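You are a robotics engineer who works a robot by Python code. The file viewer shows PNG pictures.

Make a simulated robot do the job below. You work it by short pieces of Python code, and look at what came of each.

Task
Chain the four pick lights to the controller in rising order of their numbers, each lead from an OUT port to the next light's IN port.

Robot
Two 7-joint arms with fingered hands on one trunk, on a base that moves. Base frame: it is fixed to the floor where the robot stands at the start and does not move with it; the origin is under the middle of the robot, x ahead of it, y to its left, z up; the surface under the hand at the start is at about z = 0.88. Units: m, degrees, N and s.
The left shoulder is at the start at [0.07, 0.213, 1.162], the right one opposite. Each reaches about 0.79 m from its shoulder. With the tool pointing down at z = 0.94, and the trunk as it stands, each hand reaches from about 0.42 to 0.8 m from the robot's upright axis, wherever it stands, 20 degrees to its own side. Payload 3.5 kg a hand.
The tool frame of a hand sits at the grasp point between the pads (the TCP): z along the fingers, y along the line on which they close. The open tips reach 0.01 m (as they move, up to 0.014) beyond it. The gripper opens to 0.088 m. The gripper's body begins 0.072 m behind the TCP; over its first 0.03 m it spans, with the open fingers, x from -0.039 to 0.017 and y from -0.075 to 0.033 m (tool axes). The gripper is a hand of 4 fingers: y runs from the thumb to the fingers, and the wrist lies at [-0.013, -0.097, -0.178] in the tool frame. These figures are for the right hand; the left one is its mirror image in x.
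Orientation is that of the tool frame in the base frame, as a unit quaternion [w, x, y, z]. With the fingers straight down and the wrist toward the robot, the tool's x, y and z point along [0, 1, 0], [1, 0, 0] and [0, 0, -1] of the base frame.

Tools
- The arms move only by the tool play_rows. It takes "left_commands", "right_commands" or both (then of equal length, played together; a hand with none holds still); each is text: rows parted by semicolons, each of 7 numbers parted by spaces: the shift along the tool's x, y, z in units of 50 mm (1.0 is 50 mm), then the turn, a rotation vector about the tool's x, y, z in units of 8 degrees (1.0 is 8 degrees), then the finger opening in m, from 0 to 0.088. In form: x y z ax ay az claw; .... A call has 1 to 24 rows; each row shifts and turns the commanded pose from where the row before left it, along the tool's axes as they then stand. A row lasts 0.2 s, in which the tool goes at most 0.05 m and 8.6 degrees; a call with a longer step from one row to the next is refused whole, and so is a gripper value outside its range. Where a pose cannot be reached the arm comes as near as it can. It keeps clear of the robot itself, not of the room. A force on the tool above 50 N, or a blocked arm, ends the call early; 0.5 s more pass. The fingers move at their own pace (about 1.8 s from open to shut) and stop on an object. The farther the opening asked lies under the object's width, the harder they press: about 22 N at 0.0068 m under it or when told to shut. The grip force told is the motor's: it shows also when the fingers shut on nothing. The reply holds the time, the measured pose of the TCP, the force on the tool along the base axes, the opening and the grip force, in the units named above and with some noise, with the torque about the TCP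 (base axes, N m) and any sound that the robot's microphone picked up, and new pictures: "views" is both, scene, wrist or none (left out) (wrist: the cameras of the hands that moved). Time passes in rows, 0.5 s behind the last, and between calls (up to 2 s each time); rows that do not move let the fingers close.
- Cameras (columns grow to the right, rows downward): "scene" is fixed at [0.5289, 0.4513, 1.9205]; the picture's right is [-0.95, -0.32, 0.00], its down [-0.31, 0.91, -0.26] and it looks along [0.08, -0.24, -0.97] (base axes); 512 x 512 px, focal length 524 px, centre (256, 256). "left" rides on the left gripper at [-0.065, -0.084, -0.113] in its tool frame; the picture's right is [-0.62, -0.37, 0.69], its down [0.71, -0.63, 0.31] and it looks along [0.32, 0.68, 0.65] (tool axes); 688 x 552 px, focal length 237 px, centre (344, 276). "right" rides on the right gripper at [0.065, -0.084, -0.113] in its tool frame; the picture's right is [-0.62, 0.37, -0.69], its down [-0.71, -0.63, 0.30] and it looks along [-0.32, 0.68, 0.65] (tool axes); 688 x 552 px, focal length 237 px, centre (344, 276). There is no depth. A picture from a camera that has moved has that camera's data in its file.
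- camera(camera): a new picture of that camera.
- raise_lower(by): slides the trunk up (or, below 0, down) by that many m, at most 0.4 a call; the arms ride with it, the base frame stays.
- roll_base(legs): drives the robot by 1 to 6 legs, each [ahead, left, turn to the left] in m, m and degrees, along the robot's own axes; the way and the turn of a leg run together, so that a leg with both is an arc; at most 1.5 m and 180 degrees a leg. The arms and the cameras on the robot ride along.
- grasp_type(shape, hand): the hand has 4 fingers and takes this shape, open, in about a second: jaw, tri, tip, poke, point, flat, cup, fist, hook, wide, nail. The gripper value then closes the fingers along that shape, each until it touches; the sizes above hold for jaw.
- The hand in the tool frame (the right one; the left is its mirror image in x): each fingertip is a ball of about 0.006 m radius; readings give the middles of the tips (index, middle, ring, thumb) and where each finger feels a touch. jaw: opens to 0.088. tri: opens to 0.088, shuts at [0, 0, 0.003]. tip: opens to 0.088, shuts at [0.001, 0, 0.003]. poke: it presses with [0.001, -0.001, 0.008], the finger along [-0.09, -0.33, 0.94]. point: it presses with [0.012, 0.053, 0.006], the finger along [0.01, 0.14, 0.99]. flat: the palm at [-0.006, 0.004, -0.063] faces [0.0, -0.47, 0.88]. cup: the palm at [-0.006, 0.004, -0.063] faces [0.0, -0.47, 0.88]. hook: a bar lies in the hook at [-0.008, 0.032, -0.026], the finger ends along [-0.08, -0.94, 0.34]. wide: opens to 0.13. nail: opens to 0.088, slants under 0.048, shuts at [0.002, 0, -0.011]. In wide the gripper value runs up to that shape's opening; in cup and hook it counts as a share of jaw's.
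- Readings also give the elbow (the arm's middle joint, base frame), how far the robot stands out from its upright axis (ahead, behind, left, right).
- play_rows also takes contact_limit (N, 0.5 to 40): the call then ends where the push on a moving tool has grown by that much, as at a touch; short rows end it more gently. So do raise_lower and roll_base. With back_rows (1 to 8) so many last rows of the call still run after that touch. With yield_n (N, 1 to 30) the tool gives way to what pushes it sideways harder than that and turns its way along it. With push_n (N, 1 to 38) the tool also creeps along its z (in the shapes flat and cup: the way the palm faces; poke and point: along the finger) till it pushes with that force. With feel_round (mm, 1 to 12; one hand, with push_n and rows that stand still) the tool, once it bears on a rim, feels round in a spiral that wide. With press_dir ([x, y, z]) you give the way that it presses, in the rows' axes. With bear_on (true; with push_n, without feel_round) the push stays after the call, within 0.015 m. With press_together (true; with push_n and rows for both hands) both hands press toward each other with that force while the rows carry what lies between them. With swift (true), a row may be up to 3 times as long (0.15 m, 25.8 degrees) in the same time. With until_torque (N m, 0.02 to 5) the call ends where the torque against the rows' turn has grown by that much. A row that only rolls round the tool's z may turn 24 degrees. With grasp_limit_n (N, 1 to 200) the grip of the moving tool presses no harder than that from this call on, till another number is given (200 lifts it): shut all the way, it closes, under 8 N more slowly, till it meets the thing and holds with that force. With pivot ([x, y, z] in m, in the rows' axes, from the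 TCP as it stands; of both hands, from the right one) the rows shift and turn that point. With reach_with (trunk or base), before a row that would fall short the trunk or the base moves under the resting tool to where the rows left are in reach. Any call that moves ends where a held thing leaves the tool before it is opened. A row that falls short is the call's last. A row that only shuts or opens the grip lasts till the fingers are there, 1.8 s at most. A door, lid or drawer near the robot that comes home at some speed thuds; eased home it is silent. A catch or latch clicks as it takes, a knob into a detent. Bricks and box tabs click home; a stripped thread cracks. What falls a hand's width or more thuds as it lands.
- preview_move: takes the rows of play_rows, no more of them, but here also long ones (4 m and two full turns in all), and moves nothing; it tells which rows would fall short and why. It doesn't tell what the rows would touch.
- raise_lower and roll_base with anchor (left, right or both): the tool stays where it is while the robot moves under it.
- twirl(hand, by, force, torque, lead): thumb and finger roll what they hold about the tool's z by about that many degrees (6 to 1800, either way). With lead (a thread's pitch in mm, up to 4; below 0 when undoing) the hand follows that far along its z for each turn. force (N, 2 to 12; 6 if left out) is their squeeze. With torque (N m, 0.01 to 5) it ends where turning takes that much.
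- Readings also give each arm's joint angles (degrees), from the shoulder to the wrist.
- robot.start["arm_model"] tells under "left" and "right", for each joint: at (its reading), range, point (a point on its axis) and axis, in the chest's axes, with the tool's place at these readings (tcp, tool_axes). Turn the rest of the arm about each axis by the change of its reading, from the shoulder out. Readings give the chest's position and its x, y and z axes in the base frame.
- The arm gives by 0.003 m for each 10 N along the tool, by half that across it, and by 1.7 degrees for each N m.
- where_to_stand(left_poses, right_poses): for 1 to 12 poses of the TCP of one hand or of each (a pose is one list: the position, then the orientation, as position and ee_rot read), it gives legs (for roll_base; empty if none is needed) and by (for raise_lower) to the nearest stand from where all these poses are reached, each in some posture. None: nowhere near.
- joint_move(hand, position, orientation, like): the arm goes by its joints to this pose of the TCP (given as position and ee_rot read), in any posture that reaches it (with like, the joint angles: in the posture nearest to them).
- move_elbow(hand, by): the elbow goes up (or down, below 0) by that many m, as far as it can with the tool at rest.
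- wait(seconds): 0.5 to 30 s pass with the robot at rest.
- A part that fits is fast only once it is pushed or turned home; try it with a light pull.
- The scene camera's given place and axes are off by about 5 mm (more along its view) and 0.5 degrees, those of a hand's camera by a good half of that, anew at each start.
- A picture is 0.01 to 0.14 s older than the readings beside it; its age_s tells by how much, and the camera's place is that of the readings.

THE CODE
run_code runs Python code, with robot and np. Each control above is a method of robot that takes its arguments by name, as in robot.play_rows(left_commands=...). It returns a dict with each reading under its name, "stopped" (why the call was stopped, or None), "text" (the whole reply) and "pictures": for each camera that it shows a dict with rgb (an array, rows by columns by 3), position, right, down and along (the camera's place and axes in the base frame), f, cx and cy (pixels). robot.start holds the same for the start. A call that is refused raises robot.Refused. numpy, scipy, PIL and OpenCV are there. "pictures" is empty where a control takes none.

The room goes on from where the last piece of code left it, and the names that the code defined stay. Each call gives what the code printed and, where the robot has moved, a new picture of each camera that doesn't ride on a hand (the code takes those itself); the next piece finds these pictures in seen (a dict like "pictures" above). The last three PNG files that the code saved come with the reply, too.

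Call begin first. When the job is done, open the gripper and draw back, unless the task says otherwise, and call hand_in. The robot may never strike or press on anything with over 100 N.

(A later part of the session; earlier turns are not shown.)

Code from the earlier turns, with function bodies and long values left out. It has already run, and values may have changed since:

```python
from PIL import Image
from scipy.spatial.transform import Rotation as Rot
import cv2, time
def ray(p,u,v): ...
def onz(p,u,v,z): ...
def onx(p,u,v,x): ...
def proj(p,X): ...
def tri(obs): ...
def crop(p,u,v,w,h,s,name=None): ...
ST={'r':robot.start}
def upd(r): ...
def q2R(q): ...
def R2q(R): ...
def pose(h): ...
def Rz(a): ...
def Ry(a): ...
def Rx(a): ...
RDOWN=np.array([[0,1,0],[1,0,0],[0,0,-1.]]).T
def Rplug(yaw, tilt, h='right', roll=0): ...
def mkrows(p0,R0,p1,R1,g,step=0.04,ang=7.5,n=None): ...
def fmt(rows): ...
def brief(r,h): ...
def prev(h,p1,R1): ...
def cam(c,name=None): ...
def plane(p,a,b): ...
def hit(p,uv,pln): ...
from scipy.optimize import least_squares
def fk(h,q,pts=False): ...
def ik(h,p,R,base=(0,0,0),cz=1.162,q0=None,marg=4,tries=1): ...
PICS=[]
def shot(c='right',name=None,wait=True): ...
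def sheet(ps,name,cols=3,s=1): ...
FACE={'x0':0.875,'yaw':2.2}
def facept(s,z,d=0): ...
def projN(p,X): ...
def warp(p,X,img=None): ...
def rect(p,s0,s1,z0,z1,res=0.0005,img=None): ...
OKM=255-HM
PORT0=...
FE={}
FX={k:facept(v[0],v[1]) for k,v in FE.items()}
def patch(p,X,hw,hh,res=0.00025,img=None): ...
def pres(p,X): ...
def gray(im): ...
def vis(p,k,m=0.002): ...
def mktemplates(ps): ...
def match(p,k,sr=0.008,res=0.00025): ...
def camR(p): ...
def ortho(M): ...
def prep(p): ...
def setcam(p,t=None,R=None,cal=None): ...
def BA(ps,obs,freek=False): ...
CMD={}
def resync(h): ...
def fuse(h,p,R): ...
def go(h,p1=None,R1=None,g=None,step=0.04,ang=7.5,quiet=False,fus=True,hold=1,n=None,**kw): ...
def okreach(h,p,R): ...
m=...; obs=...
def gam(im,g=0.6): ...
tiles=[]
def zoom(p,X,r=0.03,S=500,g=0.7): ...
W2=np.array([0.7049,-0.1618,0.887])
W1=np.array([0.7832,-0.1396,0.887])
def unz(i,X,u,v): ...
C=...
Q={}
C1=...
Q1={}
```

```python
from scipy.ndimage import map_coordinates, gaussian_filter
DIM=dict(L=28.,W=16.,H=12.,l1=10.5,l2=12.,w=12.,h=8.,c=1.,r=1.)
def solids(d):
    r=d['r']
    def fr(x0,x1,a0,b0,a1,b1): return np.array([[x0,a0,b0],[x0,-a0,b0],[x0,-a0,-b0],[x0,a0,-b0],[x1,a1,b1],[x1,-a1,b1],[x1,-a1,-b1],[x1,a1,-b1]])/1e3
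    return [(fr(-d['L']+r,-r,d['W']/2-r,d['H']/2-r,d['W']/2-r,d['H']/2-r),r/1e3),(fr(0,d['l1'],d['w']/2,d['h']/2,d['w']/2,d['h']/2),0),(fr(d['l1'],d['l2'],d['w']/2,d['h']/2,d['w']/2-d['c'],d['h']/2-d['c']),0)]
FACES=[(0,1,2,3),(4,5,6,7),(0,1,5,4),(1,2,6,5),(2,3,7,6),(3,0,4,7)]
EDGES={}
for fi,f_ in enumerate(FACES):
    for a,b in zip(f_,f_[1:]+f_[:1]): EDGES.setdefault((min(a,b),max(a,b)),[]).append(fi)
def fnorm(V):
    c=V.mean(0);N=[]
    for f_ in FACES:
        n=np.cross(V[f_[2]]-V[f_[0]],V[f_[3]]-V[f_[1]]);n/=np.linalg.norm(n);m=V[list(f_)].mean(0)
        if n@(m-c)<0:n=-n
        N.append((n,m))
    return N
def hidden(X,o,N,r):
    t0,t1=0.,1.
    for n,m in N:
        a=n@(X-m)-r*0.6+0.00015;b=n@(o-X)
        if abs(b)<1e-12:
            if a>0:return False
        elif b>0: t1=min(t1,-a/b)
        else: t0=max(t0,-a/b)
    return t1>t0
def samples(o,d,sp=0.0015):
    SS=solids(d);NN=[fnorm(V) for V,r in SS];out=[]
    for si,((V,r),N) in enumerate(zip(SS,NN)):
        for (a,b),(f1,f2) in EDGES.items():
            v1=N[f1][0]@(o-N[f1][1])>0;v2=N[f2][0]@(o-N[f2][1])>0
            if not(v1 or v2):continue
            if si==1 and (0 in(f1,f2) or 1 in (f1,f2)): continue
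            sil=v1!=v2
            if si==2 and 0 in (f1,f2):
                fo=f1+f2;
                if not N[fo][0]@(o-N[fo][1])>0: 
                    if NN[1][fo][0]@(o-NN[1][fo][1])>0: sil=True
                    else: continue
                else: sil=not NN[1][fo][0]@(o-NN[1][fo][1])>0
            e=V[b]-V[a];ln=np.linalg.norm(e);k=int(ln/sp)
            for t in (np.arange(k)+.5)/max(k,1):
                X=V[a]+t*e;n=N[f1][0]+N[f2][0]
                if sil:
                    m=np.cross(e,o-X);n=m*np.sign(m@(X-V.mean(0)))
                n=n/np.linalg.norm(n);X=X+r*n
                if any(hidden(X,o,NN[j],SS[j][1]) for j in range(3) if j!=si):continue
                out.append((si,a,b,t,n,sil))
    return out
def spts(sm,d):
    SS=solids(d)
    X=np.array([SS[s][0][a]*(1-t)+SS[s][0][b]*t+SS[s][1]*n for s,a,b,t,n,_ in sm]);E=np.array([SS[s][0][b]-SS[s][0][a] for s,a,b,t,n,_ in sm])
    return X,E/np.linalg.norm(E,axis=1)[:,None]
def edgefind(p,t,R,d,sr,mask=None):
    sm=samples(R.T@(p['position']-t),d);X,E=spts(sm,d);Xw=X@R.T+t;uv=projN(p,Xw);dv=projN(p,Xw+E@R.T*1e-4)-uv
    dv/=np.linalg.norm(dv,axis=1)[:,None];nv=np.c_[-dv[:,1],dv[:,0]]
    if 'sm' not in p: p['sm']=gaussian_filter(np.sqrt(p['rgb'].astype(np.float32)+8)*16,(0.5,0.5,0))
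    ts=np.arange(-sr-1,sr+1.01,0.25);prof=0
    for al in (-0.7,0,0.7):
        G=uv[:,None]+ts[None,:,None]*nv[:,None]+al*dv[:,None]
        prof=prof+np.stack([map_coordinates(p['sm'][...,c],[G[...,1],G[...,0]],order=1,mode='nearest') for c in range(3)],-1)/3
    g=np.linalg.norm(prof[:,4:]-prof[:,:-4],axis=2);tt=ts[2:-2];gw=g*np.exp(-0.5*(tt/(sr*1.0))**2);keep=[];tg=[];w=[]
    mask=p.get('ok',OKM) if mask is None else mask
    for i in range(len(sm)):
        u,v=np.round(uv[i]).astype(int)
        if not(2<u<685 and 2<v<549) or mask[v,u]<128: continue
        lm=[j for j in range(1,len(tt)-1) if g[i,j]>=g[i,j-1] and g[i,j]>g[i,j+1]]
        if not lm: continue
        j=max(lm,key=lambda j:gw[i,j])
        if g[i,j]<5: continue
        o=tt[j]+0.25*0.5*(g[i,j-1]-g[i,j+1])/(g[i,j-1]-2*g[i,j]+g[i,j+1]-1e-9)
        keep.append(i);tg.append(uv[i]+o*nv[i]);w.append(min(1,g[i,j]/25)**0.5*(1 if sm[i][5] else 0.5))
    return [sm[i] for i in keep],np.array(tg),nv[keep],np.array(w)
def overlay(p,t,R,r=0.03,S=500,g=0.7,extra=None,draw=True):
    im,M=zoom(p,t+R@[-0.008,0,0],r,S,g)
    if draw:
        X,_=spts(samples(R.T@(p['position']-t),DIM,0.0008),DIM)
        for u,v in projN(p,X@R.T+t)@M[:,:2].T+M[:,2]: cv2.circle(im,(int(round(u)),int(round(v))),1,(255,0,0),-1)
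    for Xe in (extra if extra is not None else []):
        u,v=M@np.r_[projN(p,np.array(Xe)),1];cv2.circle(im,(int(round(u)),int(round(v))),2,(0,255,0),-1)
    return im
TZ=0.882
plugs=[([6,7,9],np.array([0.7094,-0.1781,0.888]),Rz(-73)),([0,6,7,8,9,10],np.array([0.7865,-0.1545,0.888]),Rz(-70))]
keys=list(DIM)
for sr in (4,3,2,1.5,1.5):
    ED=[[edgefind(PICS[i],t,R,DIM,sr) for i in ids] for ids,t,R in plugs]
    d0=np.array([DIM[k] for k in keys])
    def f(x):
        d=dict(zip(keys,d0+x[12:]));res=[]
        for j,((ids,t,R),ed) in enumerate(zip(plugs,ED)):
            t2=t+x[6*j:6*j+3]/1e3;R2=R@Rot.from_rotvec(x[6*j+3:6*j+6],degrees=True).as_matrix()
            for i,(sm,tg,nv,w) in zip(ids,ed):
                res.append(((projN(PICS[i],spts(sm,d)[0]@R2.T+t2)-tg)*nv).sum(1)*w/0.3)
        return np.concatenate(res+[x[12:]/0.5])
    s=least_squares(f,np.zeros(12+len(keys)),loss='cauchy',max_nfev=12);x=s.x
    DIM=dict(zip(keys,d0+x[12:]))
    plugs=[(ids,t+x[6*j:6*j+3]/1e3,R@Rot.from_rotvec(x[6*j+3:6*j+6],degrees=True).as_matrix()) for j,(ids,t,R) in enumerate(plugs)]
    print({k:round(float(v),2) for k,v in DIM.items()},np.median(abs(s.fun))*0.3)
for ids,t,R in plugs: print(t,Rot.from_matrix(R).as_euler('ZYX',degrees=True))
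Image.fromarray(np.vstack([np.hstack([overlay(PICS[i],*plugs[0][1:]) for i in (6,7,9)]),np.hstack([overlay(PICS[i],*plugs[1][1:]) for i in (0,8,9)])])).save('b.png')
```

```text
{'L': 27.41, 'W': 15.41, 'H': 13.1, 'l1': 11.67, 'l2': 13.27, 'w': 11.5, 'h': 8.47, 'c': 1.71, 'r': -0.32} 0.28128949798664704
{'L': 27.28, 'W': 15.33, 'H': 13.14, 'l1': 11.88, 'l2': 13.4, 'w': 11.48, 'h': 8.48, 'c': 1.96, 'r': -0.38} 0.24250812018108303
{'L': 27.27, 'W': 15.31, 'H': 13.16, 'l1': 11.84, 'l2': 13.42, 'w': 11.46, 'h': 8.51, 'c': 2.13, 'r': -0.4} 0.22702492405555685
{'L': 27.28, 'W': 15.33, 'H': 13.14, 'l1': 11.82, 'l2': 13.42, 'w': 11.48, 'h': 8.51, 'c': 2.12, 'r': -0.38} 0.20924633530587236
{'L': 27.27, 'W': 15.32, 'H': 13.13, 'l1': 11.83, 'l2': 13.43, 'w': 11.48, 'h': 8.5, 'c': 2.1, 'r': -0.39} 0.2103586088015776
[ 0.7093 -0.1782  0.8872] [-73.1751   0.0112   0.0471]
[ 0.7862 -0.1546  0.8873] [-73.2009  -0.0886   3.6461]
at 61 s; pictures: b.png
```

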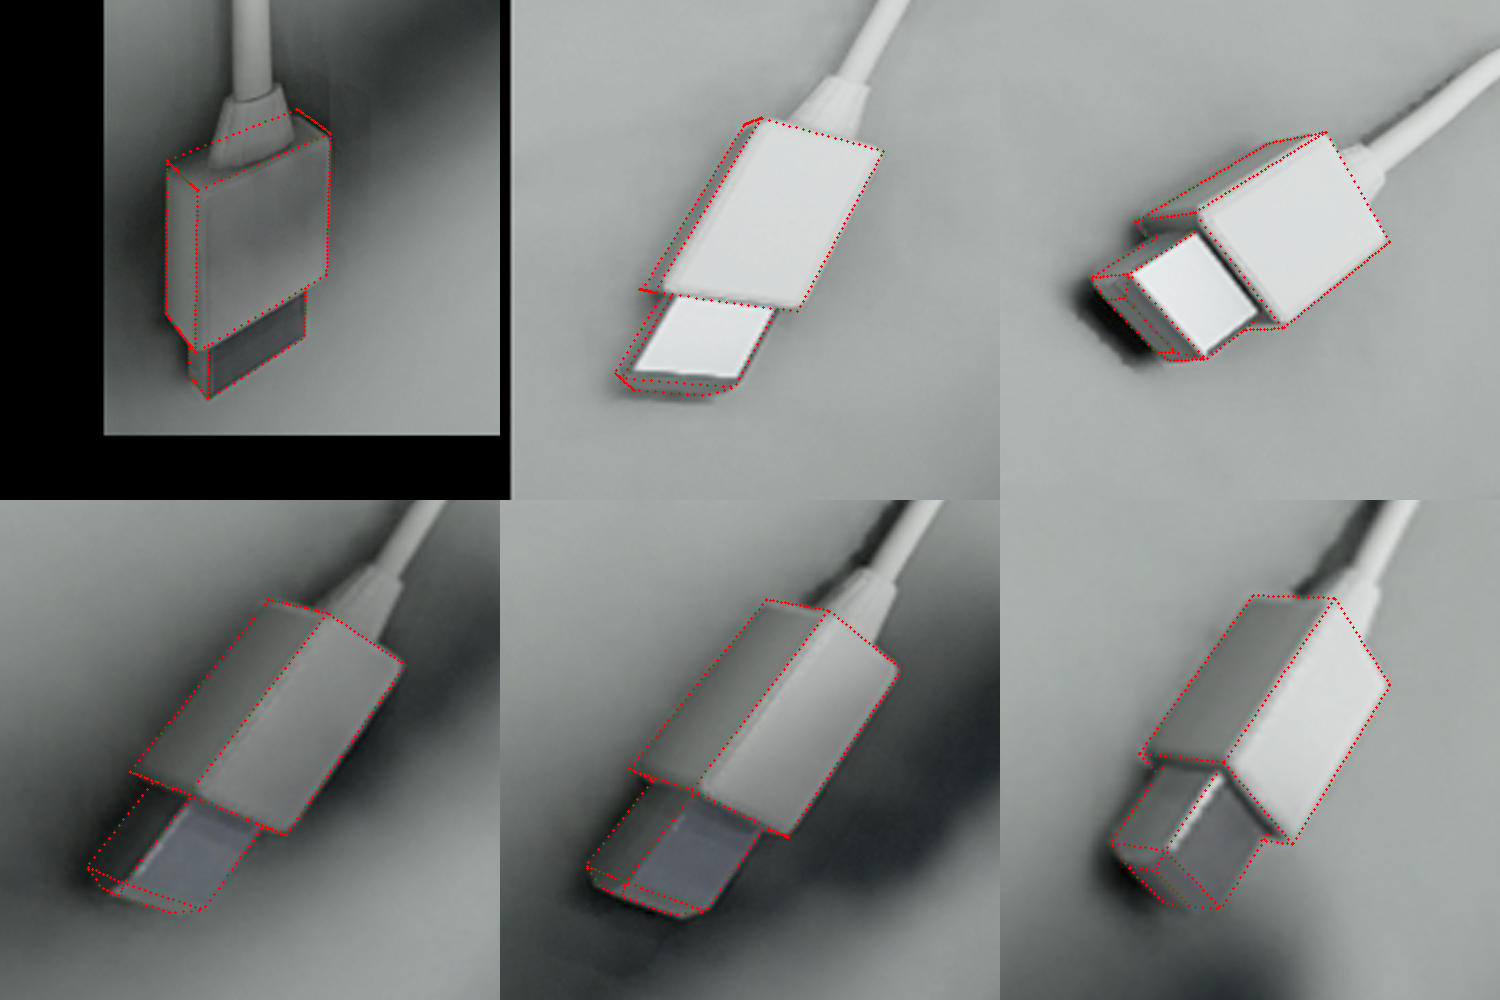

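```python
DIM.update(r=0.7,L=27.8,W=15.8,H=13.4,l1=11.5,l2=13.2,c=1.5)
keys=['L','W','H','l1','l2','w','h']
for sr in (2,1.5,1.5):
    ED=[[edgefind(PICS[i],t,R,DIM,sr) for i in ids] for ids,t,R in plugs]
    d0=np.array([DIM[k] for k in keys])
    def f(x):
        d=dict(DIM);d.update(zip(keys,d0+x[12:]));res=[]
        for j,((ids,t,R),ed) in enumerate(zip(plugs,ED)):
            t2=t+x[6*j:6*j+3]/1e3;R2=R@Rot.from_rotvec(x[6*j+3:6*j+6],degrees=True).as_matrix()
            for i,(sm,tg,nv,w) in zip(ids,ed):
                res.append(((projN(PICS[i],spts(sm,d)[0]@R2.T+t2)-tg)*nv).sum(1)*w/0.3)
        return np.concatenate(res+[x[12:]/0.5])
    s=least_squares(f,np.zeros(12+len(keys)),loss='cauchy',max_nfev=12);x=s.x
    DIM.update(zip(keys,d0+x[12:]))
    plugs=[(ids,t+x[6*j:6*j+3]/1e3,R@Rot.from_rotvec(x[6*j+3:6*j+6],degrees=True).as_matrix()) for j,(ids,t,R) in enumerate(plugs)]
print({k:round(float(v),2) for k,v in DIM.items()},np.median(abs(s.fun))*0.3)
def eul(R): return np.round(Rot.from_matrix(R).as_euler('ZYX',degrees=True),1)
for ids,t,R in plugs: print(t,eul(R))
PZ=0.8872
def fitplug(ps,t,R,prior,srs=(3,2,1.5,1.2),mask=None):
    # prior(t,R)-> residual vector
    for sr in srs:
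        ED=[edgefind(p,t,R,DIM,sr,mask) for p in ps];XS=[spts(e[0],DIM)[0] if len(e[0]) else None for e in ED]
        def un(x): return t+x[:3]/1e3,R@Rot.from_rotvec(x[3:],degrees=True).as_matrix()
        def f(x):
            t2,R2=un(x);res=[]
            for p,X,(sm,tg,nv,w) in zip(ps,XS,ED):
                if X is None: continue
                e=((projN(p,X@R2.T+t2)-tg)*nv).sum(1)*w/0.35
                res.append(np.sign(e)*np.sqrt(np.log1p(e*e)+1e-12))
            return np.concatenate(res+[prior(t2,R2),x/20])
        s=least_squares(f,np.zeros(6),max_nfev=20,diff_step=None);t,R=un(s.x)
    n=sum(len(e[0]) for e in ED)
    return t,R,(n,round(float(np.median(abs(s.fun[:n])))*0.35,2))
def flatprior(t,R):
    e=Rot.from_matrix(R).as_euler('ZYX',degrees=True);return np.array([(t[2]-PZ)/0.0003,e[1]/0.3,e[2]/0.3])
def coarse(p,t,yaw,rad=0.010,dy=12):
    if 'gx' not in p:
        sm=gaussian_filter(np.sqrt(p['rgb'].astype(np.float32)+8)*16,(1.0,1.0,0));p['gy'],p['gx']=np.gradient(sm,axis=(0,1))
    best=(-1,);ok=p.get('ok',OKM)
    g=np.arange(-rad,rad+1e-6,0.0008);T=np.array([[a,b,0] for a in g for b in g])+t
    for yw in np.arange(yaw-dy,yaw+dy+.1,3):
        R=Rz(yw);sm=samples(R.T@(p['position']-t),DIM);X,E=spts(sm,DIM);w=np.array([1 if s[5] else .5 for s in sm]);Xw=X@R.T
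        dv=projN(p,Xw+t+E@R.T*1e-4)-projN(p,Xw+t);dv/=np.linalg.norm(dv,axis=1)[:,None]
        uv=np.round(projN(p,T[:,None]+Xw[None])).astype(int);u=uv[...,0].clip(0,687);v=uv[...,1].clip(0,551)
        gg=np.linalg.norm(-p['gx'][v,u]*dv[None,:,1,None]+p['gy'][v,u]*dv[None,:,0,None],axis=2)*(ok[v,u]>128)
        sc=(np.sqrt(np.minimum(gg,20))*w).sum(1)/w.sum();j=sc.argmax()
        if sc[j]>best[0]: best=(sc[j],T[j],R)
    return best[1],best[2]
PL={'w1':plugs[1][1:],'w2':plugs[0][1:]}
ims=[]
for k,c in (('p1',[0.8002,0.2784]),('p2',[0.7783,0.3557])):
    t=np.r_[c,PZ]+Rz(18)@[0.014,0,0];t,R=coarse(PICS[14],t,18)
    t,R,q=fitplug([PICS[14],PICS[13]],t,R,flatprior);PL[k]=(t,R);print(k,t,eul(R),q);ims+=[overlay(PICS[14],t,R,S=350),overlay(PICS[13],t,R,S=350)]
Image.fromarray(np.hstack(ims)).save('a.png')
for b in ((0.15,0.2,25),(0.18,0.2,15),(0.2,0.25,10),(0.2,0.2,20)):
    print(b,ik('right',[0.835,0.443,0.93],Rplug(2.6,40),b),ik('right',[0.845,0.188,0.93],Rplug(2.6,40),b),ik('right',[0.775,0.355,0.89],Rplug(18,40),b))
```

```text
{'L': 27.57, 'W': 15.87, 'H': 13.71, 'l1': 11.79, 'l2': 13.18, 'w': 11.53, 'h': 8.38, 'c': 1.5, 'r': 0.7} 0.2155324550132841
[ 0.7093 -0.1782  0.8873] [-73.2   0.    1.1]
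[ 0.7862 -0.1547  0.8873] [-72.6   0.6   3.7]
p1 [0.8155 0.2871 0.8866] [18.2  0.3  0.2] (251, 0.25)
p2 [0.7922 0.3637 0.8868] [17.9  0.2  0. ] (124, 0.25)
(0.15, 0.2, 25) (np.float64(0.0), array([  94.,   16.,   69.,   59.,   25.,    5., -124.])) (np.float64(0.0), array([ 102.,   60.,   62.,   91.,   20.,   -1., -138.])) (np.float64(0.0), array([  92.,   39.,   66.,   87.,   16.,    3., -139.]))
(0.18, 0.2, 15) (np.float64(0.0), array([  93.,    0.,   69.,   51.,   26.,    3., -123.])) (np.float64(0.0), array([  98.,   46.,   66.,   89.,   20.,    1., -136.])) (np.float64(0.0), array([  91.,   25.,   68.,   84.,   17.,    3., -137.]))
(0.2, 0.25, 10) (np.float64(0.0), array([  93.,    5.,   71.,   64.,   26.,    7., -124.])) (np.float64(0.0), array([ 100.,   47.,   64.,   92.,   19.,   -2., -138.])) (np.float64(0.0), array([  92.,   27.,   68.,   90.,   16.,    3., -140.]))
(0.2, 0.2, 20) (np.float64(0.0), array([  94.,   12.,   71.,   68.,   27.,   12., -120.])) (np.float64(0.0), array([ 103.,   57.,   61.,  100.,   20.,    6., -135.])) (np.float64(0.0), array([  92.,   34.,   67.,   95.,   17.,   10., -136.]))
at 61 s; pictures: a.png
```

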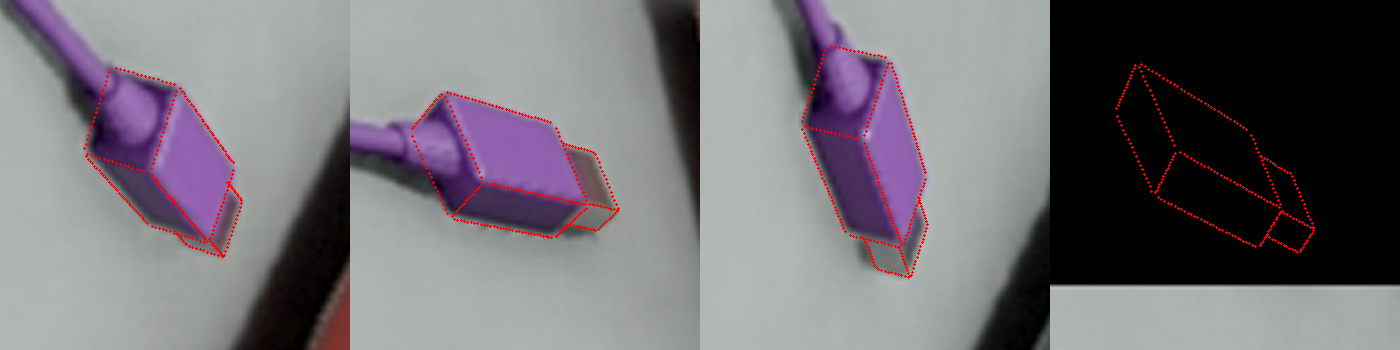

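```python
def basepose(): return ST['r']['robot x, y, heading']
for pos,R in [([0.55,0.31,1.10],Rz(-20)@RDOWN),([0.56,0.31,1.08],Rz(-15)@RDOWN)]:
    if okreach('left',pos,R):
        go('left',pos,R);break
if okreach('right',[0.70,-0.10,1.05],Rplug(0,35)): go('right',[0.70,-0.10,1.05],Rplug(0,35))
print(ST['r']['stands out'])
r=upd(robot.roll_base(legs=[[-0.015,0.2,0],[0,0,15]],contact_limit=10));print(r['stopped'],basepose(),r['stands out'],r['left_position'],r['right_position'],r['left_elbow'],r['right_elbow'])
resync('left');resync('right')
```

```text
l t=61.8 p [0.5507 0.3097 1.1   ] F [-0.2, -0.1, 0.8] T [-0.01, 0.01, 0.01] gap 0.0877 gf 0.1  
   err mm [ 0.7 -0.3  0. ] deg 0.3 J [161.3, -14.1, -68.5, 137.1, -67.6, -21.0, -43.7] cz 1.1611
    ["left joints allow a turn about the tool's z of: [170.0, -10.0]"]
r t=64.0 p [ 0.6996 -0.1008  1.0527] F [-0.9, 0.4, -0.2] T [0.03, 0.0, -0.03] gap 0.0299 gf 0.1  
   err mm [-0.4 -0.8  2.7] deg 0.5 J [115.7, 52.2, 77.5, 119.1, 41.4, -2.3, -118.1] cz 1.1611
    ["right joints allow a turn about the tool's z of: [60.0, -100.0]"]
[0.519, 0.265, 0.41, 0.496]
None [0.1838, 0.1973, 14.9] [0.519, 0.265, 0.41, 0.495] [0.4431, 0.5874, 1.1003] [0.6949, 0.2319, 1.0526] [0.3081, 0.4011, 1.4342] [0.5429, -0.1512, 1.2428]
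at 71 s; pictures: scene
```

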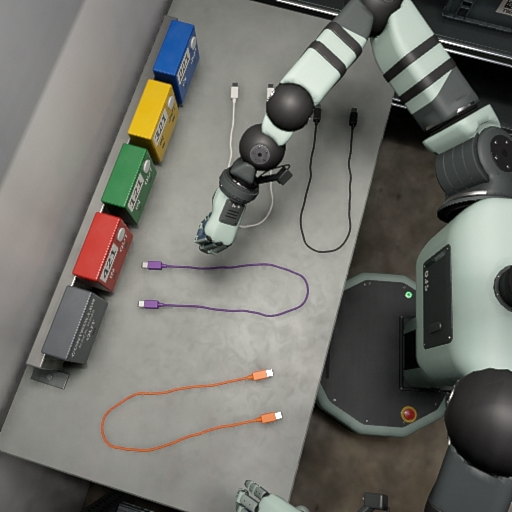

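```python
r=upd(robot.move_elbow(hand='right',by=0.08));print(r['right_elbow'],r['right_joint angles'])
views=[([0.80,0.21,0.96],-10,30),([0.81,0.27,0.955],0,35),([0.80,0.34,0.96],-15,30),([0.80,0.41,0.955],0,35),([0.79,0.46,0.97],-10,35),([0.80,0.50,0.955],2,40),([0.76,0.42,0.99],-20,30)]
n0=len(PICS)
for pos,yw,t in views:
    R=Rplug(yw,t)
    if not okreach('right',pos,R): continue
    r=go('right',pos,R,hold=3,quiet=True)
    if r['stopped']: break
    p=shot();prep(p);setcam(p)
print(len(PICS)-n0)
for it in range(2):
    mktemplates(PICS)
    obs=[(i,k,m) for i,p in enumerate(PICS) for k in FE if (m:=match(p,k)) is not None]
    D=BA(PICS,obs,False)
print(D[n0:])
def porttiles(name):
    tiles=[]
    for k in PORT0:
        c=sorted([(-min(pres(p,FX[k])),i) for i,p in enumerate(PICS) if vis(p,k)])[:2]
        col=[]
        for _,i in c:
            t=gam(patch(PICS[i],PORT.get(k,FX[k]),0.011,0.008,0.0001)[0],0.5).copy();t[80,::4]=(255,0,0);t[::4,110]=(255,0,0)
            cv2.rectangle(t,(110-63,80-46),(110+63,80+46),(0,255,255),1)
            cv2.putText(t,k+' %d'%i,(2,14),0,0.5,(255,255,255));col.append(t)
        tiles.append(np.vstack(col))
    tiles.append(0*tiles[0])
    Image.fromarray(np.vstack([np.hstack(tiles[:5]),np.hstack(tiles[5:])])).save(name)
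# centre of each port by point symmetry
PORT={}
for k in PORT0:
    c=sorted([(-min(pres(p,FX[k])),i) for i,p in enumerate(PICS) if vis(p,k)])[:3];E=[]
    for _,i in c:
        im,e=patch(PICS[i],FX[k],0.013,0.011,0.0001);g=im.min(2).astype(np.float32) if k[:3]!='321' else gray(im)
        g=np.abs(cv2.GaussianBlur(g,(0,0),3)-cv2.GaussianBlur(g,(0,0),6))
        tm=g[110-70:110+71,130-90:130+91][::-1,::-1].copy()
        cc=cv2.matchTemplate(g,tm,cv2.TM_CCOEFF_NORMED);j,ii=np.unravel_index(cc.argmax(),cc.shape)
        E.append(((ii-40)/2*1e-4,(j-40)/2*1e-4))
    m=np.median(E,0);PORT[k]=FX[k]+m[0]*e-[0,0,m[1]];print(k,PORT[k],np.round(np.array(E)*1e3,2).tolist())
porttiles('a.png')
```

```text
[0.5147, -0.1299, 1.3224] [140.2, 42.6, 42.2, 120.2, 16.6, -5.4, -110.6]
7
n 239 rms px 0.03704284942402125 cal [ 0.7887 -1.4061 -1.9075 -2.3052 -0.8698  7.6339  0.1107 -0.0008] sd [0.4788 0.519  0.5547 0.885  1.04   0.7877 0.2618 0.0099]
n 239 rms px 0.03734388731656376 cal [ 0.7973 -1.393  -1.9065 -2.2873 -0.876   7.6486  0.1081 -0.0008] sd [0.4788 0.5189 0.5547 0.8852 1.0399 0.7876 0.2616 0.0099]
[[ 0.183   0.3067 -0.0135  0.1734  0.0001 -0.3644]
 [ 0.0855  0.1756  0.7745  0.3398 -0.1312 -0.0355]
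 [-0.1667  0.503   0.665   0.366  -0.1209  0.188 ]
 [ 0.2048 -0.1892  0.3077 -0.3492 -0.1251  0.0299]
 [ 0.      0.      0.     -0.     -0.      0.    ]
 [-0.0425 -0.6513 -0.9369  0.1413  0.1679 -0.1492]
 [-0.2571  0.3847 -0.915   0.5573  0.3933 -0.0032]]
221I [ 0.877  -0.101   0.9282] [[-0.1, -0.95], [-0.1, -0.9], [-0.1, -0.85]]
221O [ 0.8798 -0.1648  0.9282] [[-1.55, -0.65], [-1.55, -0.65], [-1.55, -0.6]]
321I [0.8702 0.0437 0.9281] [[-0.8, -1.4], [-0.8, -1.45], [-0.8, -1.4]]
321O [ 0.8731 -0.0202  0.9282] [[0.35, -0.3], [0.25, -0.2], [0.35, -0.3]]
121I [0.8637 0.1886 0.9279] [[-0.35, 0.8], [-1.15, 0.85], [-0.4, 0.9]]
121O [0.8666 0.1244 0.9279] [[0.25, -0.3], [0.45, -0.2], [1.35, -0.1]]
421I [0.857  0.3333 0.9279] [[0.7, 0.7], [0.75, 0.6], [1.7, 0.65]]
421O [0.8599 0.2695 0.9279] [[2.0, 0.15], [2.0, 0.05], [2.0, 0.3]]
CO [0.8523 0.445  0.9276] [[-2.0, -0.65], [-1.95, -0.6], [-2.0, -0.85]]
at 82 s; pictures: scene, a.png
```

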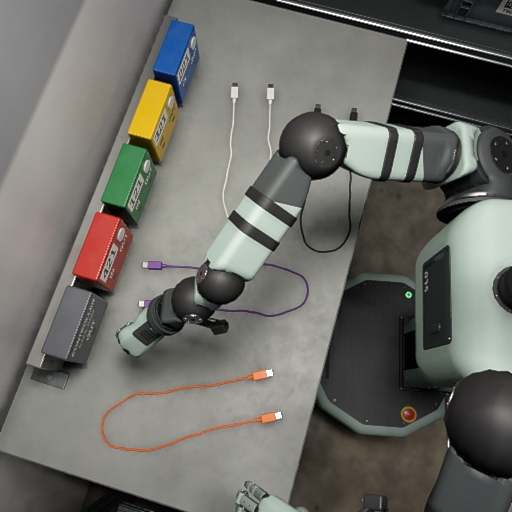

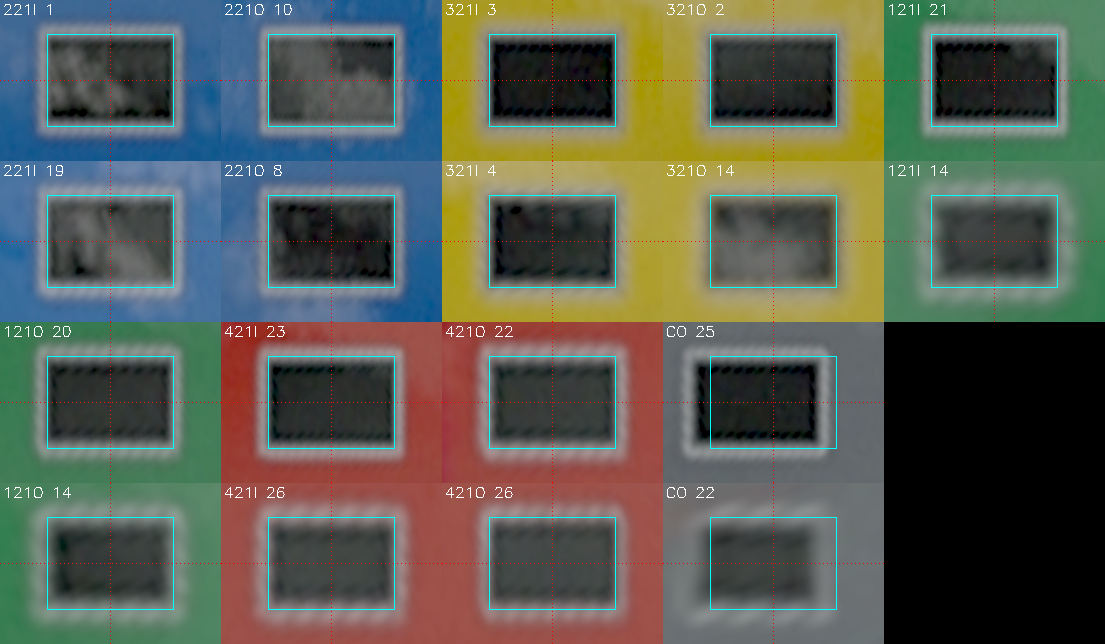

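```python
def centre(k,X):
    c=sorted([(-min(pres(p,FX[k])),i) for i,p in enumerate(PICS) if vis(p,k)])[:1];E=[]
    for _,i in c:
        im,e=patch(PICS[i],X,0.013,0.011,0.0001);g=im.min(2).astype(np.float32)
        g=np.abs(cv2.GaussianBlur(g,(0,0),3)-cv2.GaussianBlur(g,(0,0),6))
        tm=g[110-70:110+71,130-90:130+91][::-1,::-1].copy()
        cc=cv2.matchTemplate(g,tm,cv2.TM_CCOEFF_NORMED);j,ii=np.unravel_index(cc.argmax(),cc.shape)
        E.append(((ii-40)/2*1e-4,(j-40)/2*1e-4))
    m=np.median(E,0);return X+m[0]*e-[0,0,m[1]]
PORT['CO']=centre('CO',PORT['CO']);print(PORT['CO'])
r=go('right',[0.76,0.36,0.96],Rplug(18,40),g=0.014,hold=3);print(r['right_fingertips'])
p=shot();prep(p);setcam(p)
def nominal(tilt,back=0.019):
    # plug pose in tool frame
    Rp=Rplug(0,tilt).T;return np.array([0,0,0.003])+Rp@[back,0,0],Rp
ims=[]
for tl in (15,28,40,55):
    t,R=nominal(tl);ims.append(overlay(p,p['t']+p['Rt']@t,p['Rt']@R,r=0.04,g=0.45,extra=[p['t']+p['Rt']@x for x in p['tips']]))
Image.fromarray(np.vstack([np.hstack(ims[:2]),np.hstack(ims[2:])])).save('a.png')
```

```text
[0.8522 0.4467 0.9276]
r t=85.1 p [0.76   0.3594 0.9571] F [0.0, 0.7, 0.1] T [0.02, 0.02, -0.04] gap 0.0135 gf 0.1  
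   err mm [ 0.  -0.6 -2.9] deg 0.2 J [115.4, 17.3, 44.2, 92.8, 3.5, 1.7, -114.3] cz 1.1615
    ["right joints allow a turn about the tool's z of: [170.0, -80.0]"]
[[-0.0002, 0.0115, 0.0028], [-0.0078, -0.0034, -0.0404], [-0.0204, -0.0062, -0.0459], [-0.0003, -0.0133, 0.0029]]
at 85 s; pictures: scene, a.png
```

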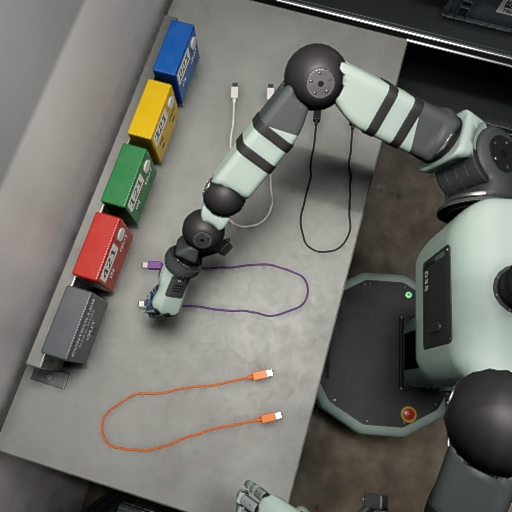

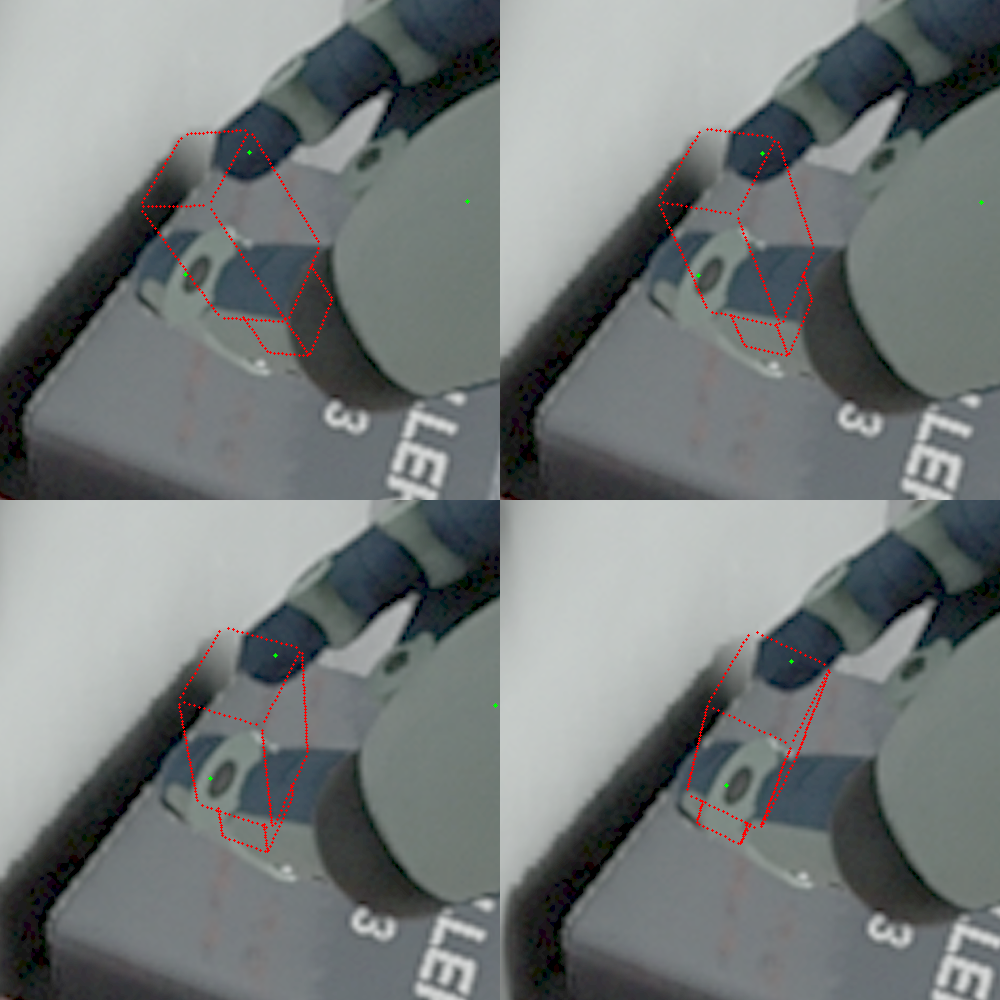

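```python
P=np.array([FX[k] for k in FE if k.endswith(('t','d1','d3'))]);a=np.polyfit(P[:,1],P[:,0],1);print(a,(P[:,0]-np.polyval(a,P[:,1]))*1e3)
print([round((PORT[k][0]-np.polyval(a,PORT[k][1]))*1e3,2) for k in PORT])
FACE['x0']=a[1];FACE['yaw']=np.degrees(np.arctan(-a[0]));print(FACE)
RES=0.00025;S1_,S0_,Z1,Z0=0.53,-0.22,1.015,0.89
ss=np.arange(S1_,S0_,-RES);zz=np.arange(Z1,Z0,-RES);Sg,Zg=np.meshgrid(ss,zz);XG=facept(Sg,Zg)
def mosaic(ps):
    acc=0;ws=0
    for p in ps:
        uv=projN(p,XG);ry=np.linalg.norm(np.gradient(uv,axis=1),axis=2)*4
        m=cv2.GaussianBlur(cv2.erode(p.get('ok',OKM),np.ones((9,9),np.uint8)),(0,0),2)
        w=(warp(p,XG,m)/255.)**4*((XG-p['position'])@p['along']>0.02)*np.minimum(ry,1.6)**6
        acc=acc+w[...,None]*warp(p,XG);ws=ws+w
    return (acc/(ws[...,None]+1e-9)).astype(np.uint8)
good=[p for i,p in enumerate(PICS) if sum(1 for o in obs if o[0]==i)>=3]
MOS=mosaic(good);MG=gray(MOS)
fm=np.zeros(MG.shape,np.uint8)
def s_of(X): return X[1]/np.cos(np.radians(FACE['yaw']))
for nme in ('221','321','121','421','C'):
    c=s_of(PORT['CO']) if nme=='C' else (s_of(PORT[nme+'I'])+s_of(PORT[nme+'O']))/2
    fm[(abs(Sg-c)<0.056)&(Zg>0.918)&(Zg<0.999)]=255
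    if nme!='C': fm[np.hypot(Sg-(c-0.037),Zg-0.982)<0.024]=0
pts=cv2.goodFeaturesToTrack(cv2.GaussianBlur(np.sqrt(MG),(0,0),3),400,0.02,26,mask=fm,blockSize=25)[:,0].astype(int)
HW=26
MF=[(u,v) for u,v in pts if v>HW and u>HW]
im=gam(MOS).copy()
for u,v in MF: cv2.circle(im,(u,v),4,(255,0,255),-1)
Image.fromarray(np.vstack([im[:,:1500],im[:,1500:3000]])).save('a.png');print(len(MF))
def localize(p,verbose=True):
    prep(p);setcam(p);ok=p.get('ok',OKM);n=0
    for sr in (20,6):
        ob=[]
        for u,v in MF:
            X=XG[v,u]
            if (X-p['position'])@p['along']<0.02: continue
            uv=projN(p,X)
            if not(0<uv[0]<688 and 0<uv[1]<552): continue
            pr=pres(p,X)
            if min(pr)<0.45: continue
            if patch(p,X,HW*RES+.001,HW*RES+.001,0.001,ok)[0].min()<200: continue
            im,e=patch(p,X,(HW+sr)*RES,(HW+sr)*RES)
            c=cv2.matchTemplate(gray(im),MG[v-HW:v+HW+1,u-HW:u+HW+1],cv2.TM_CCOEFF_NORMED)
            j,i=np.unravel_index(c.argmax(),c.shape)
            if c.max()<0.75 or i in(0,c.shape[1]-1) or j in (0,c.shape[0]-1): continue
            di=0.5*(c[j,i-1]-c[j,i+1])/(c[j,i-1]-2*c[j,i]+c[j,i+1]);dj=0.5*(c[j-1,i]-c[j+1,i])/(c[j-1,i]-2*c[j,i]+c[j+1,i])
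            ob.append((X,projN(p,X+(i+di-sr)*RES*e+np.array([0,0,-(j+dj-sr)*RES]))))
        n=len(ob)
        if n<3:
            setcam(p);p['nloc']=0
            if verbose: print('  loc: too few',n)
            return p
        X=np.array([o[0] for o in ob]);UV=np.array([o[1] for o in ob])
        def f(d):
            setcam(p,p['tm']+d[:3]/1e3,Rot.from_rotvec(d[3:]/1e3).as_matrix()@p['Rm'])
            e=((projN(p,X)-UV)/0.25).ravel()
            return np.r_[np.sign(e)*np.sqrt(np.log1p(e*e)+1e-12),d[:3]/0.7,d[3:]/1.3]
        s=least_squares(f,np.full(6,0.01));f(s.x)
    p['nloc']=n
    if verbose: print('  loc n',n,'d',np.round(s.x,2),'med px %.2f'%(np.median(abs(s.fun[:2*n]))*.25),'sd',np.round(np.sqrt(np.diag(np.linalg.inv(s.jac.T@s.jac)))[:3],2))
    return p
for p in PICS[20:]:
    t0=p['t'].copy();localize(p);print(p['id'],np.round((p['t']-t0)*1e3,2))
```

```text
[-0.0457  0.8726] [ 0.0336  0.0836  0.0276 -0.0035 -0.0412 -0.0359 -0.0989  0.032   0.0564  0.0338 -0.0386 -0.0176 -0.0911 -0.0907 -0.024  -0.0201  0.1947]
[np.float64(-0.26), np.float64(-0.32), np.float64(-0.38), np.float64(-0.4), np.float64(-0.26), np.float64(-0.29), np.float64(-0.38), np.float64(-0.38), np.float64(0.01)]
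{'x0': np.float64(0.8726146644632201), 'yaw': np.float64(2.6153893646666897)}
150
  loc n 27 d [ 0.23  0.31 -0.02  0.24 -0.04 -0.47] med px 0.02 sd [0.14 0.07 0.1 ]
20 [ 0.04  0.01 -0.  ]
  loc n 12 d [ 0.06  0.17  0.77  0.19 -0.12  0.05] med px 0.01 sd [0.23 0.07 0.11]
21 [-0.02 -0.01 -0.01]
  loc n 19 d [-0.38  0.52  0.77  0.45 -0.15  0.25] med px 0.03 sd [0.16 0.09 0.1 ]
22 [-0.22  0.02  0.11]
  loc n 15 d [ 0.14 -0.19  0.32 -0.42 -0.11  0.01] med px 0.01 sd [0.28 0.08 0.12]
23 [-0.06 -0.    0.01]
  loc n 12 d [-0.46  1.14 -0.19 -0.56 -0.14  0.31] med px 0.05 sd [0.3  0.1  0.13]
24 [-0.46  1.14 -0.19]
  loc n 24 d [-0.04 -0.65 -0.93  0.2   0.17 -0.12] med px 0.00 sd [0.2  0.08 0.08]
25 [0. 0. 0.]
  loc n 26 d [-0.24  0.36 -0.89  1.09  0.2   0.04] med px 0.02 sd [0.31 0.13 0.18]
26 [ 0.02 -0.02  0.02]
  loc n 20 d [ 0.74 -0.27  0.03 -0.21 -0.13 -0.22] med px 0.03 sd [0.28 0.17 0.13]
27 [ 0.74 -0.27  0.03]
at 85 s; pictures: a.png
```

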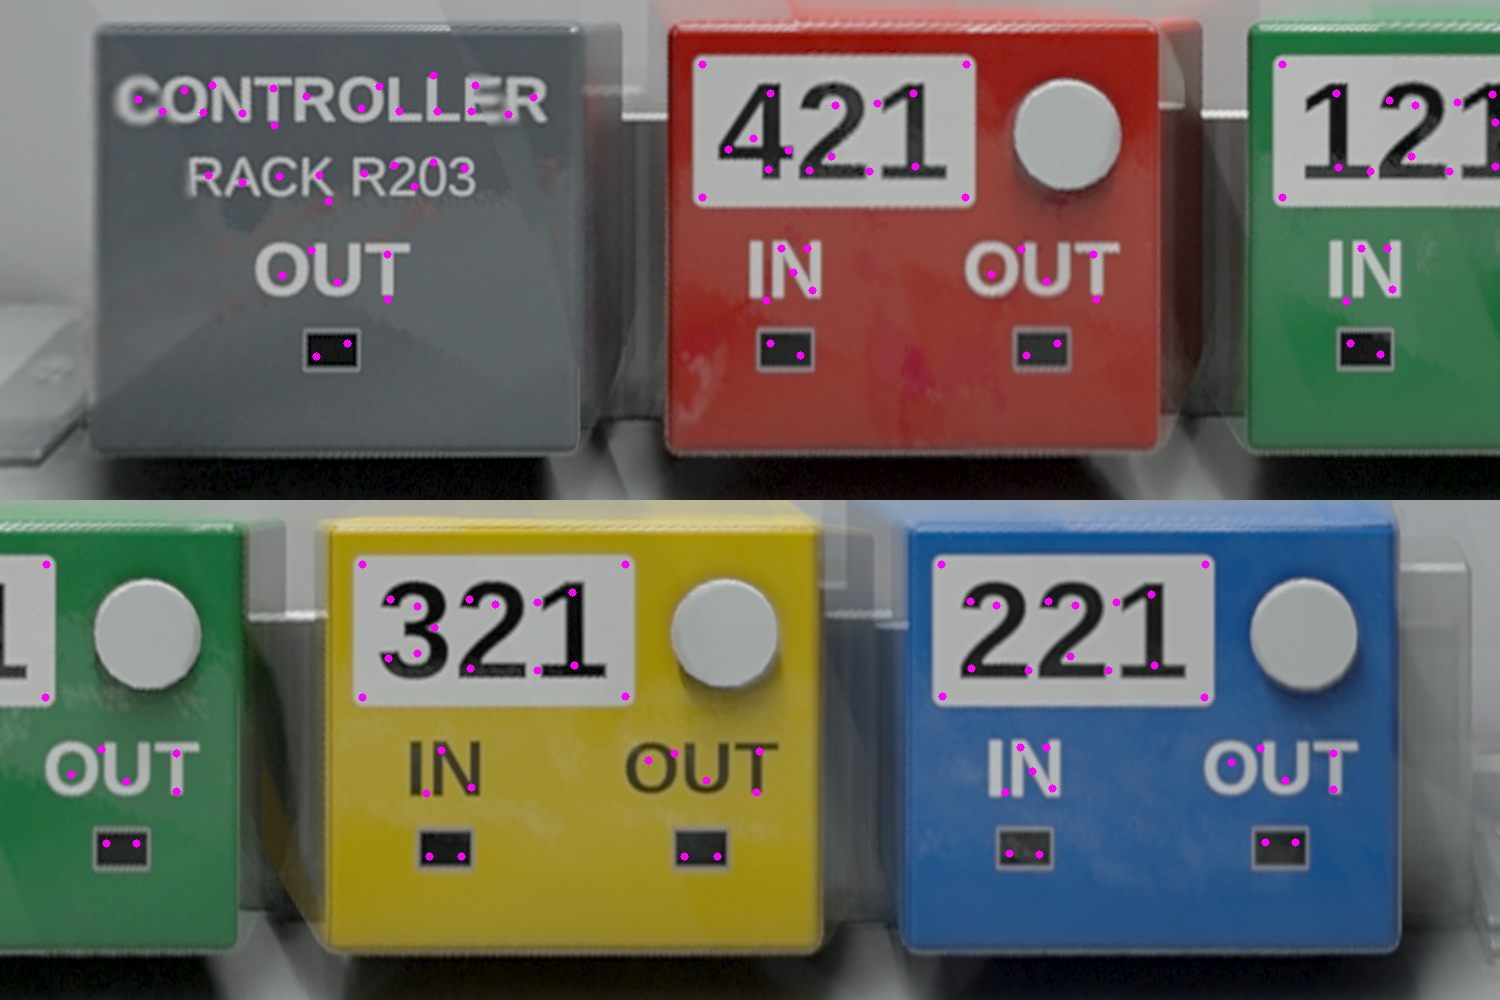

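```python
MF=[(u,v) for u,v in MF if Zg[v,u]>0.936]
o=PICS[25]['position'];d=PORT['CO']-o;PORT['CO']=PORT['CO']-d/d[0]*0.00033;print(PORT['CO'])
FY=FACE['yaw'];NF=Rz(FY)@[1,0,0]
TILT=38
def look(verbose=True):
    p=shot();return localize(p,verbose)
def step_to(p,t,R=None,**kw):
    # move so that the true pose (as seen in p) becomes t,R
    c=CMD['right'];dR=np.eye(3) if R is None else R@p['Rt'].T
    kw.setdefault('hold',2)
    return go('right',c[0]+(np.array(t)-p['t']),dR@c[1],fus=False,**kw)
def grasp_pose(t,R,tilt=None,back=0.019):
    tilt=TILT if tilt is None else tilt
    Rg=Rplug(eul(R)[0],tilt);c=t-R@[back,0,0]
    return c-Rg@[0,-0.0003,0.0028],Rg
tg,Rg=grasp_pose(*PL['p2'])
go('right',tg+[0,0,0.04],Rg,g=0.034,hold=3)
p=look();t,R,q=fitplug([p],*PL['p2'],flatprior);print(t,eul(R),q)
a=overlay(p,t,R,r=0.04)
tg,Rg=grasp_pose(t,R)
step_to(p,tg+[0,0,0.016],Rg)
p2=look();t,R,q=fitplug([p,p2],t,R,flatprior);print(t,eul(R),q, (p2['t']-tg)*1e3);PL['p2']=(t,R)
Image.fromarray(np.hstack([a,overlay(p2,t,R,r=0.04,extra=[p2['t']+p2['Rt']@x for x in p2['tips']])])).save('a.png');Image.fromarray(gam(p2['rgb'])).save('b.png')
```

```text
[0.8519 0.4466 0.9277]
r t=86.0 p [0.7726 0.358  0.9268] F [-0.1, -0.8, 0.0] T [0.0, 0.01, -0.01] gap 0.0334 gf 0.0  
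   err mm [ 0.2  0.4 -2.3] deg 0.2 J [110.8, 15.7, 42.8, 86.8, 1.5, -1.5, -115.1] cz 1.1618
    ["right joints allow a turn about the tool's z of: [240.0, -90.0]"]
  loc n 18 d [ 0.91  0.84  0.01 -0.4   0.03  0.05] med px 0.04 sd [0.27 0.17 0.11]
[0.7925 0.3642 0.8864] [16.9  0.   0.2] (124, 0.29)
r t=86.9 p [0.7708 0.3578 0.9035] F [0.3, -0.5, -0.4] T [0.0, 0.04, 0.0] gap 0.0338 gf 0.1  
   err mm [-0.3  0.3 -1.7] deg 0.2 J [107.4, 15.6, 42.9, 86.5, 0.9, 1.6, -116.3] cz 1.1623
    ["right joints allow a turn about the tool's z of: [220.0, -90.0]"]
  loc n 16 d [ 0.45 -0.17  0.1  -0.05 -0.   -0.12] med px 0.02 sd [0.31 0.19 0.12]
[0.7923 0.364  0.8866] [16.7  0.1  0. ] (156, 0.3) [-1.2556 -0.1442 15.1489]
at 87 s; pictures: scene, a.png, b.png
```

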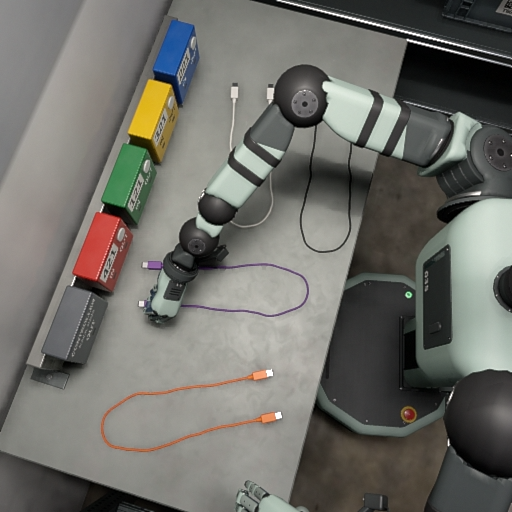

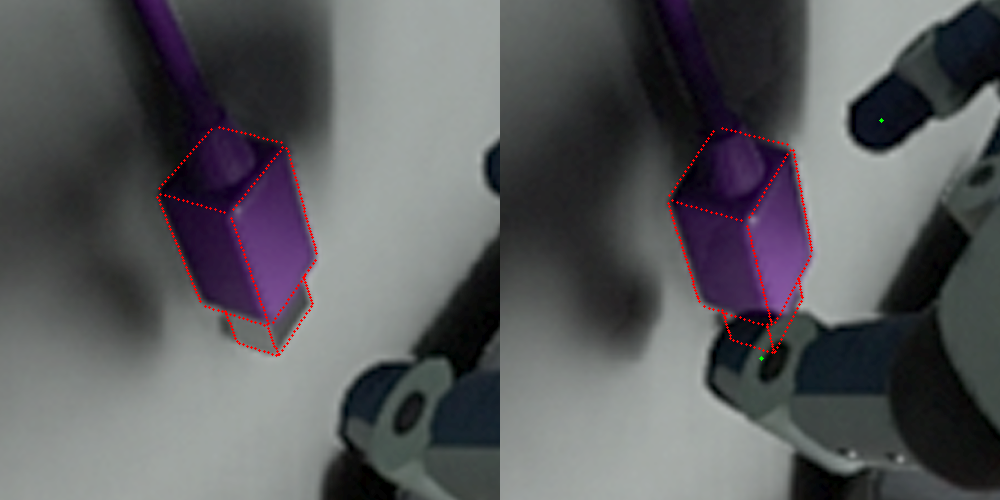

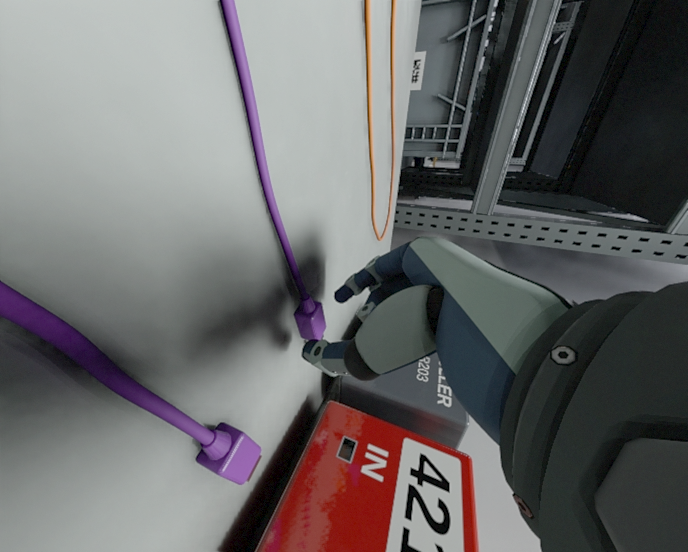

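```python
PZ=0.8868
tg,Rg=grasp_pose(*PL['p2'])
r=step_to(p2,tg+[0,0,0.005],Rg,step=0.004,contact_limit=3)
p3=look();print((p3['t']-tg)*1e3)
if not r['stopped']:
    r=step_to(p3,tg+[0,0,-0.001],Rg,step=0.001,contact_limit=2.5)
    p3=look();print((p3['t']-tg)*1e3)
print(r['text'])
Image.fromarray(overlay(p3,*PL['p2'],r=0.04,S=800,g=0.5,extra=[p3['t']+p3['Rt']@x for x in p3['tips']])).save('a.png')
```

```text
r t=88.0 p [0.7728 0.3587 0.896 ] F [0.7, -0.1, 0.0] T [-0.02, 0.01, 0.01] gap 0.0338 gf 0.0  
   err mm [0.6 1.2 0.7] deg 0.3 J [106.2, 15.1, 42.6, 85.6, 0.2, 1.8, -116.6] cz 1.1629
    ["right joints allow a turn about the tool's z of: [210.0, -80.0]"]
  loc n 14 d [-0.21 -0.61 -0.41  0.24  0.01 -0.24] med px 0.03 sd [0.34 0.21 0.12]
[0.0212 0.8823 7.4694]
  RESYNC stopped in row 10 (right hand): the force on the tool changed by as much as was asked; the commanded pose now lies on the row's line, as far along as the tool got
r t=90.5 p [0.7719 0.3565 0.8896] F [-0.2, 0.1, 0.9] T [-0.04, -0.01, -0.01] gap 0.0349 gf 0.0 STOP: stopped in row 10 (right hand): the force on the tool changed by as much as was asked; the commanded pose now lies on the row's line, as far along as the tool got
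   err mm [-0.3 -0.1  2.8] deg 0.4 J [105.4, 15.0, 42.1, 85.0, -0.5, 2.0, -117.0] cz 1.1629
    ['right_touch: [-, -, -, [0.0027, -0.0266, 0.0108]]', "right joints allow a turn about the tool's z of: [210.0, -90.0]", "stopped in row 10 (right hand): the force on the tool changed by as much as was asked; the commanded pose now lies on the row's line, as far along as the tool got"]
  loc n 13 d [ 0.55  0.3  -0.47 -0.38  0.16  0.05] med px 0.04 sd [0.36 0.22 0.13]
[ 0.2069 -0.782   0.9888]
clock: 90.5
left_position: [0.4424, 0.5878, 1.0999]
left_ee_rot: [-0.001, 0.737, 0.676, 0.001]
left_ft_force: [0.3, 0.0, 0.3]
left_ft_torque: [0.0, -0.04, -0.01]
left_finger_gap: 0.0877
left_grasp_force: 0.1
left_shape: jaw
left_fingertips: [[-0.0052, 0.0482, 0.0021], [0.0085, 0.0505, 0.0033], [0.0231, 0.0508, 0.0005], [0.0009, -0.0509, 0.0012]]
left_joint angles: [161.2, -13.9, -68.5, 137.1, -67.6, -20.9, -44.0]
left_elbow: [0.3104, 0.404, 1.4356]
right_position: [0.7719, 0.3565, 0.8896]
right_ee_rot: [0.322, -0.137, 0.935, 0.049]
right_ft_force: [-0.2, 0.1, 0.9]
right_ft_torque: [-0.04, -0.01, -0.01]
right_finger_gap: 0.0349
right_grasp_force: 0.0
right_shape: tip
right_fingertips: [[0.0, 0.0231, 0.0033], [-0.0078, -0.0034, -0.0404], [-0.0204, -0.0062, -0.0459], [-0.0002, -0.024, 0.0017]]
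right_touch: [-, -, -, [0.0027, -0.0266, 0.0108]]
right_joint angles: [105.4, 15.0, 42.1, 85.0, -0.5, 2.0, -117.0]
right_elbow: [0.5939, 0.0272, 1.2188]
right joints allow a turn about the tool's z of: [210.0, -90.0]
trunk travel left (down, up): [-0.725, 0.115]
robot x, y, heading: [0.1838, 0.1973, 14.9]
stands out: [0.625, 0.265, 0.411, 0.345]
chest position: [0.1862, 0.1972, 1.1629]
chest axes: [[0.9664, 0.2572, -0.0029], [-0.2572, 0.9664, -0.0003], [0.0028, 0.0011, 1.0]]
stopped in row 10 (right hand): the force on the tool changed by as much as was asked; the commanded pose now lies on the row's line, as far along as the tool got
at 90 s; pictures: scene, a.png
```

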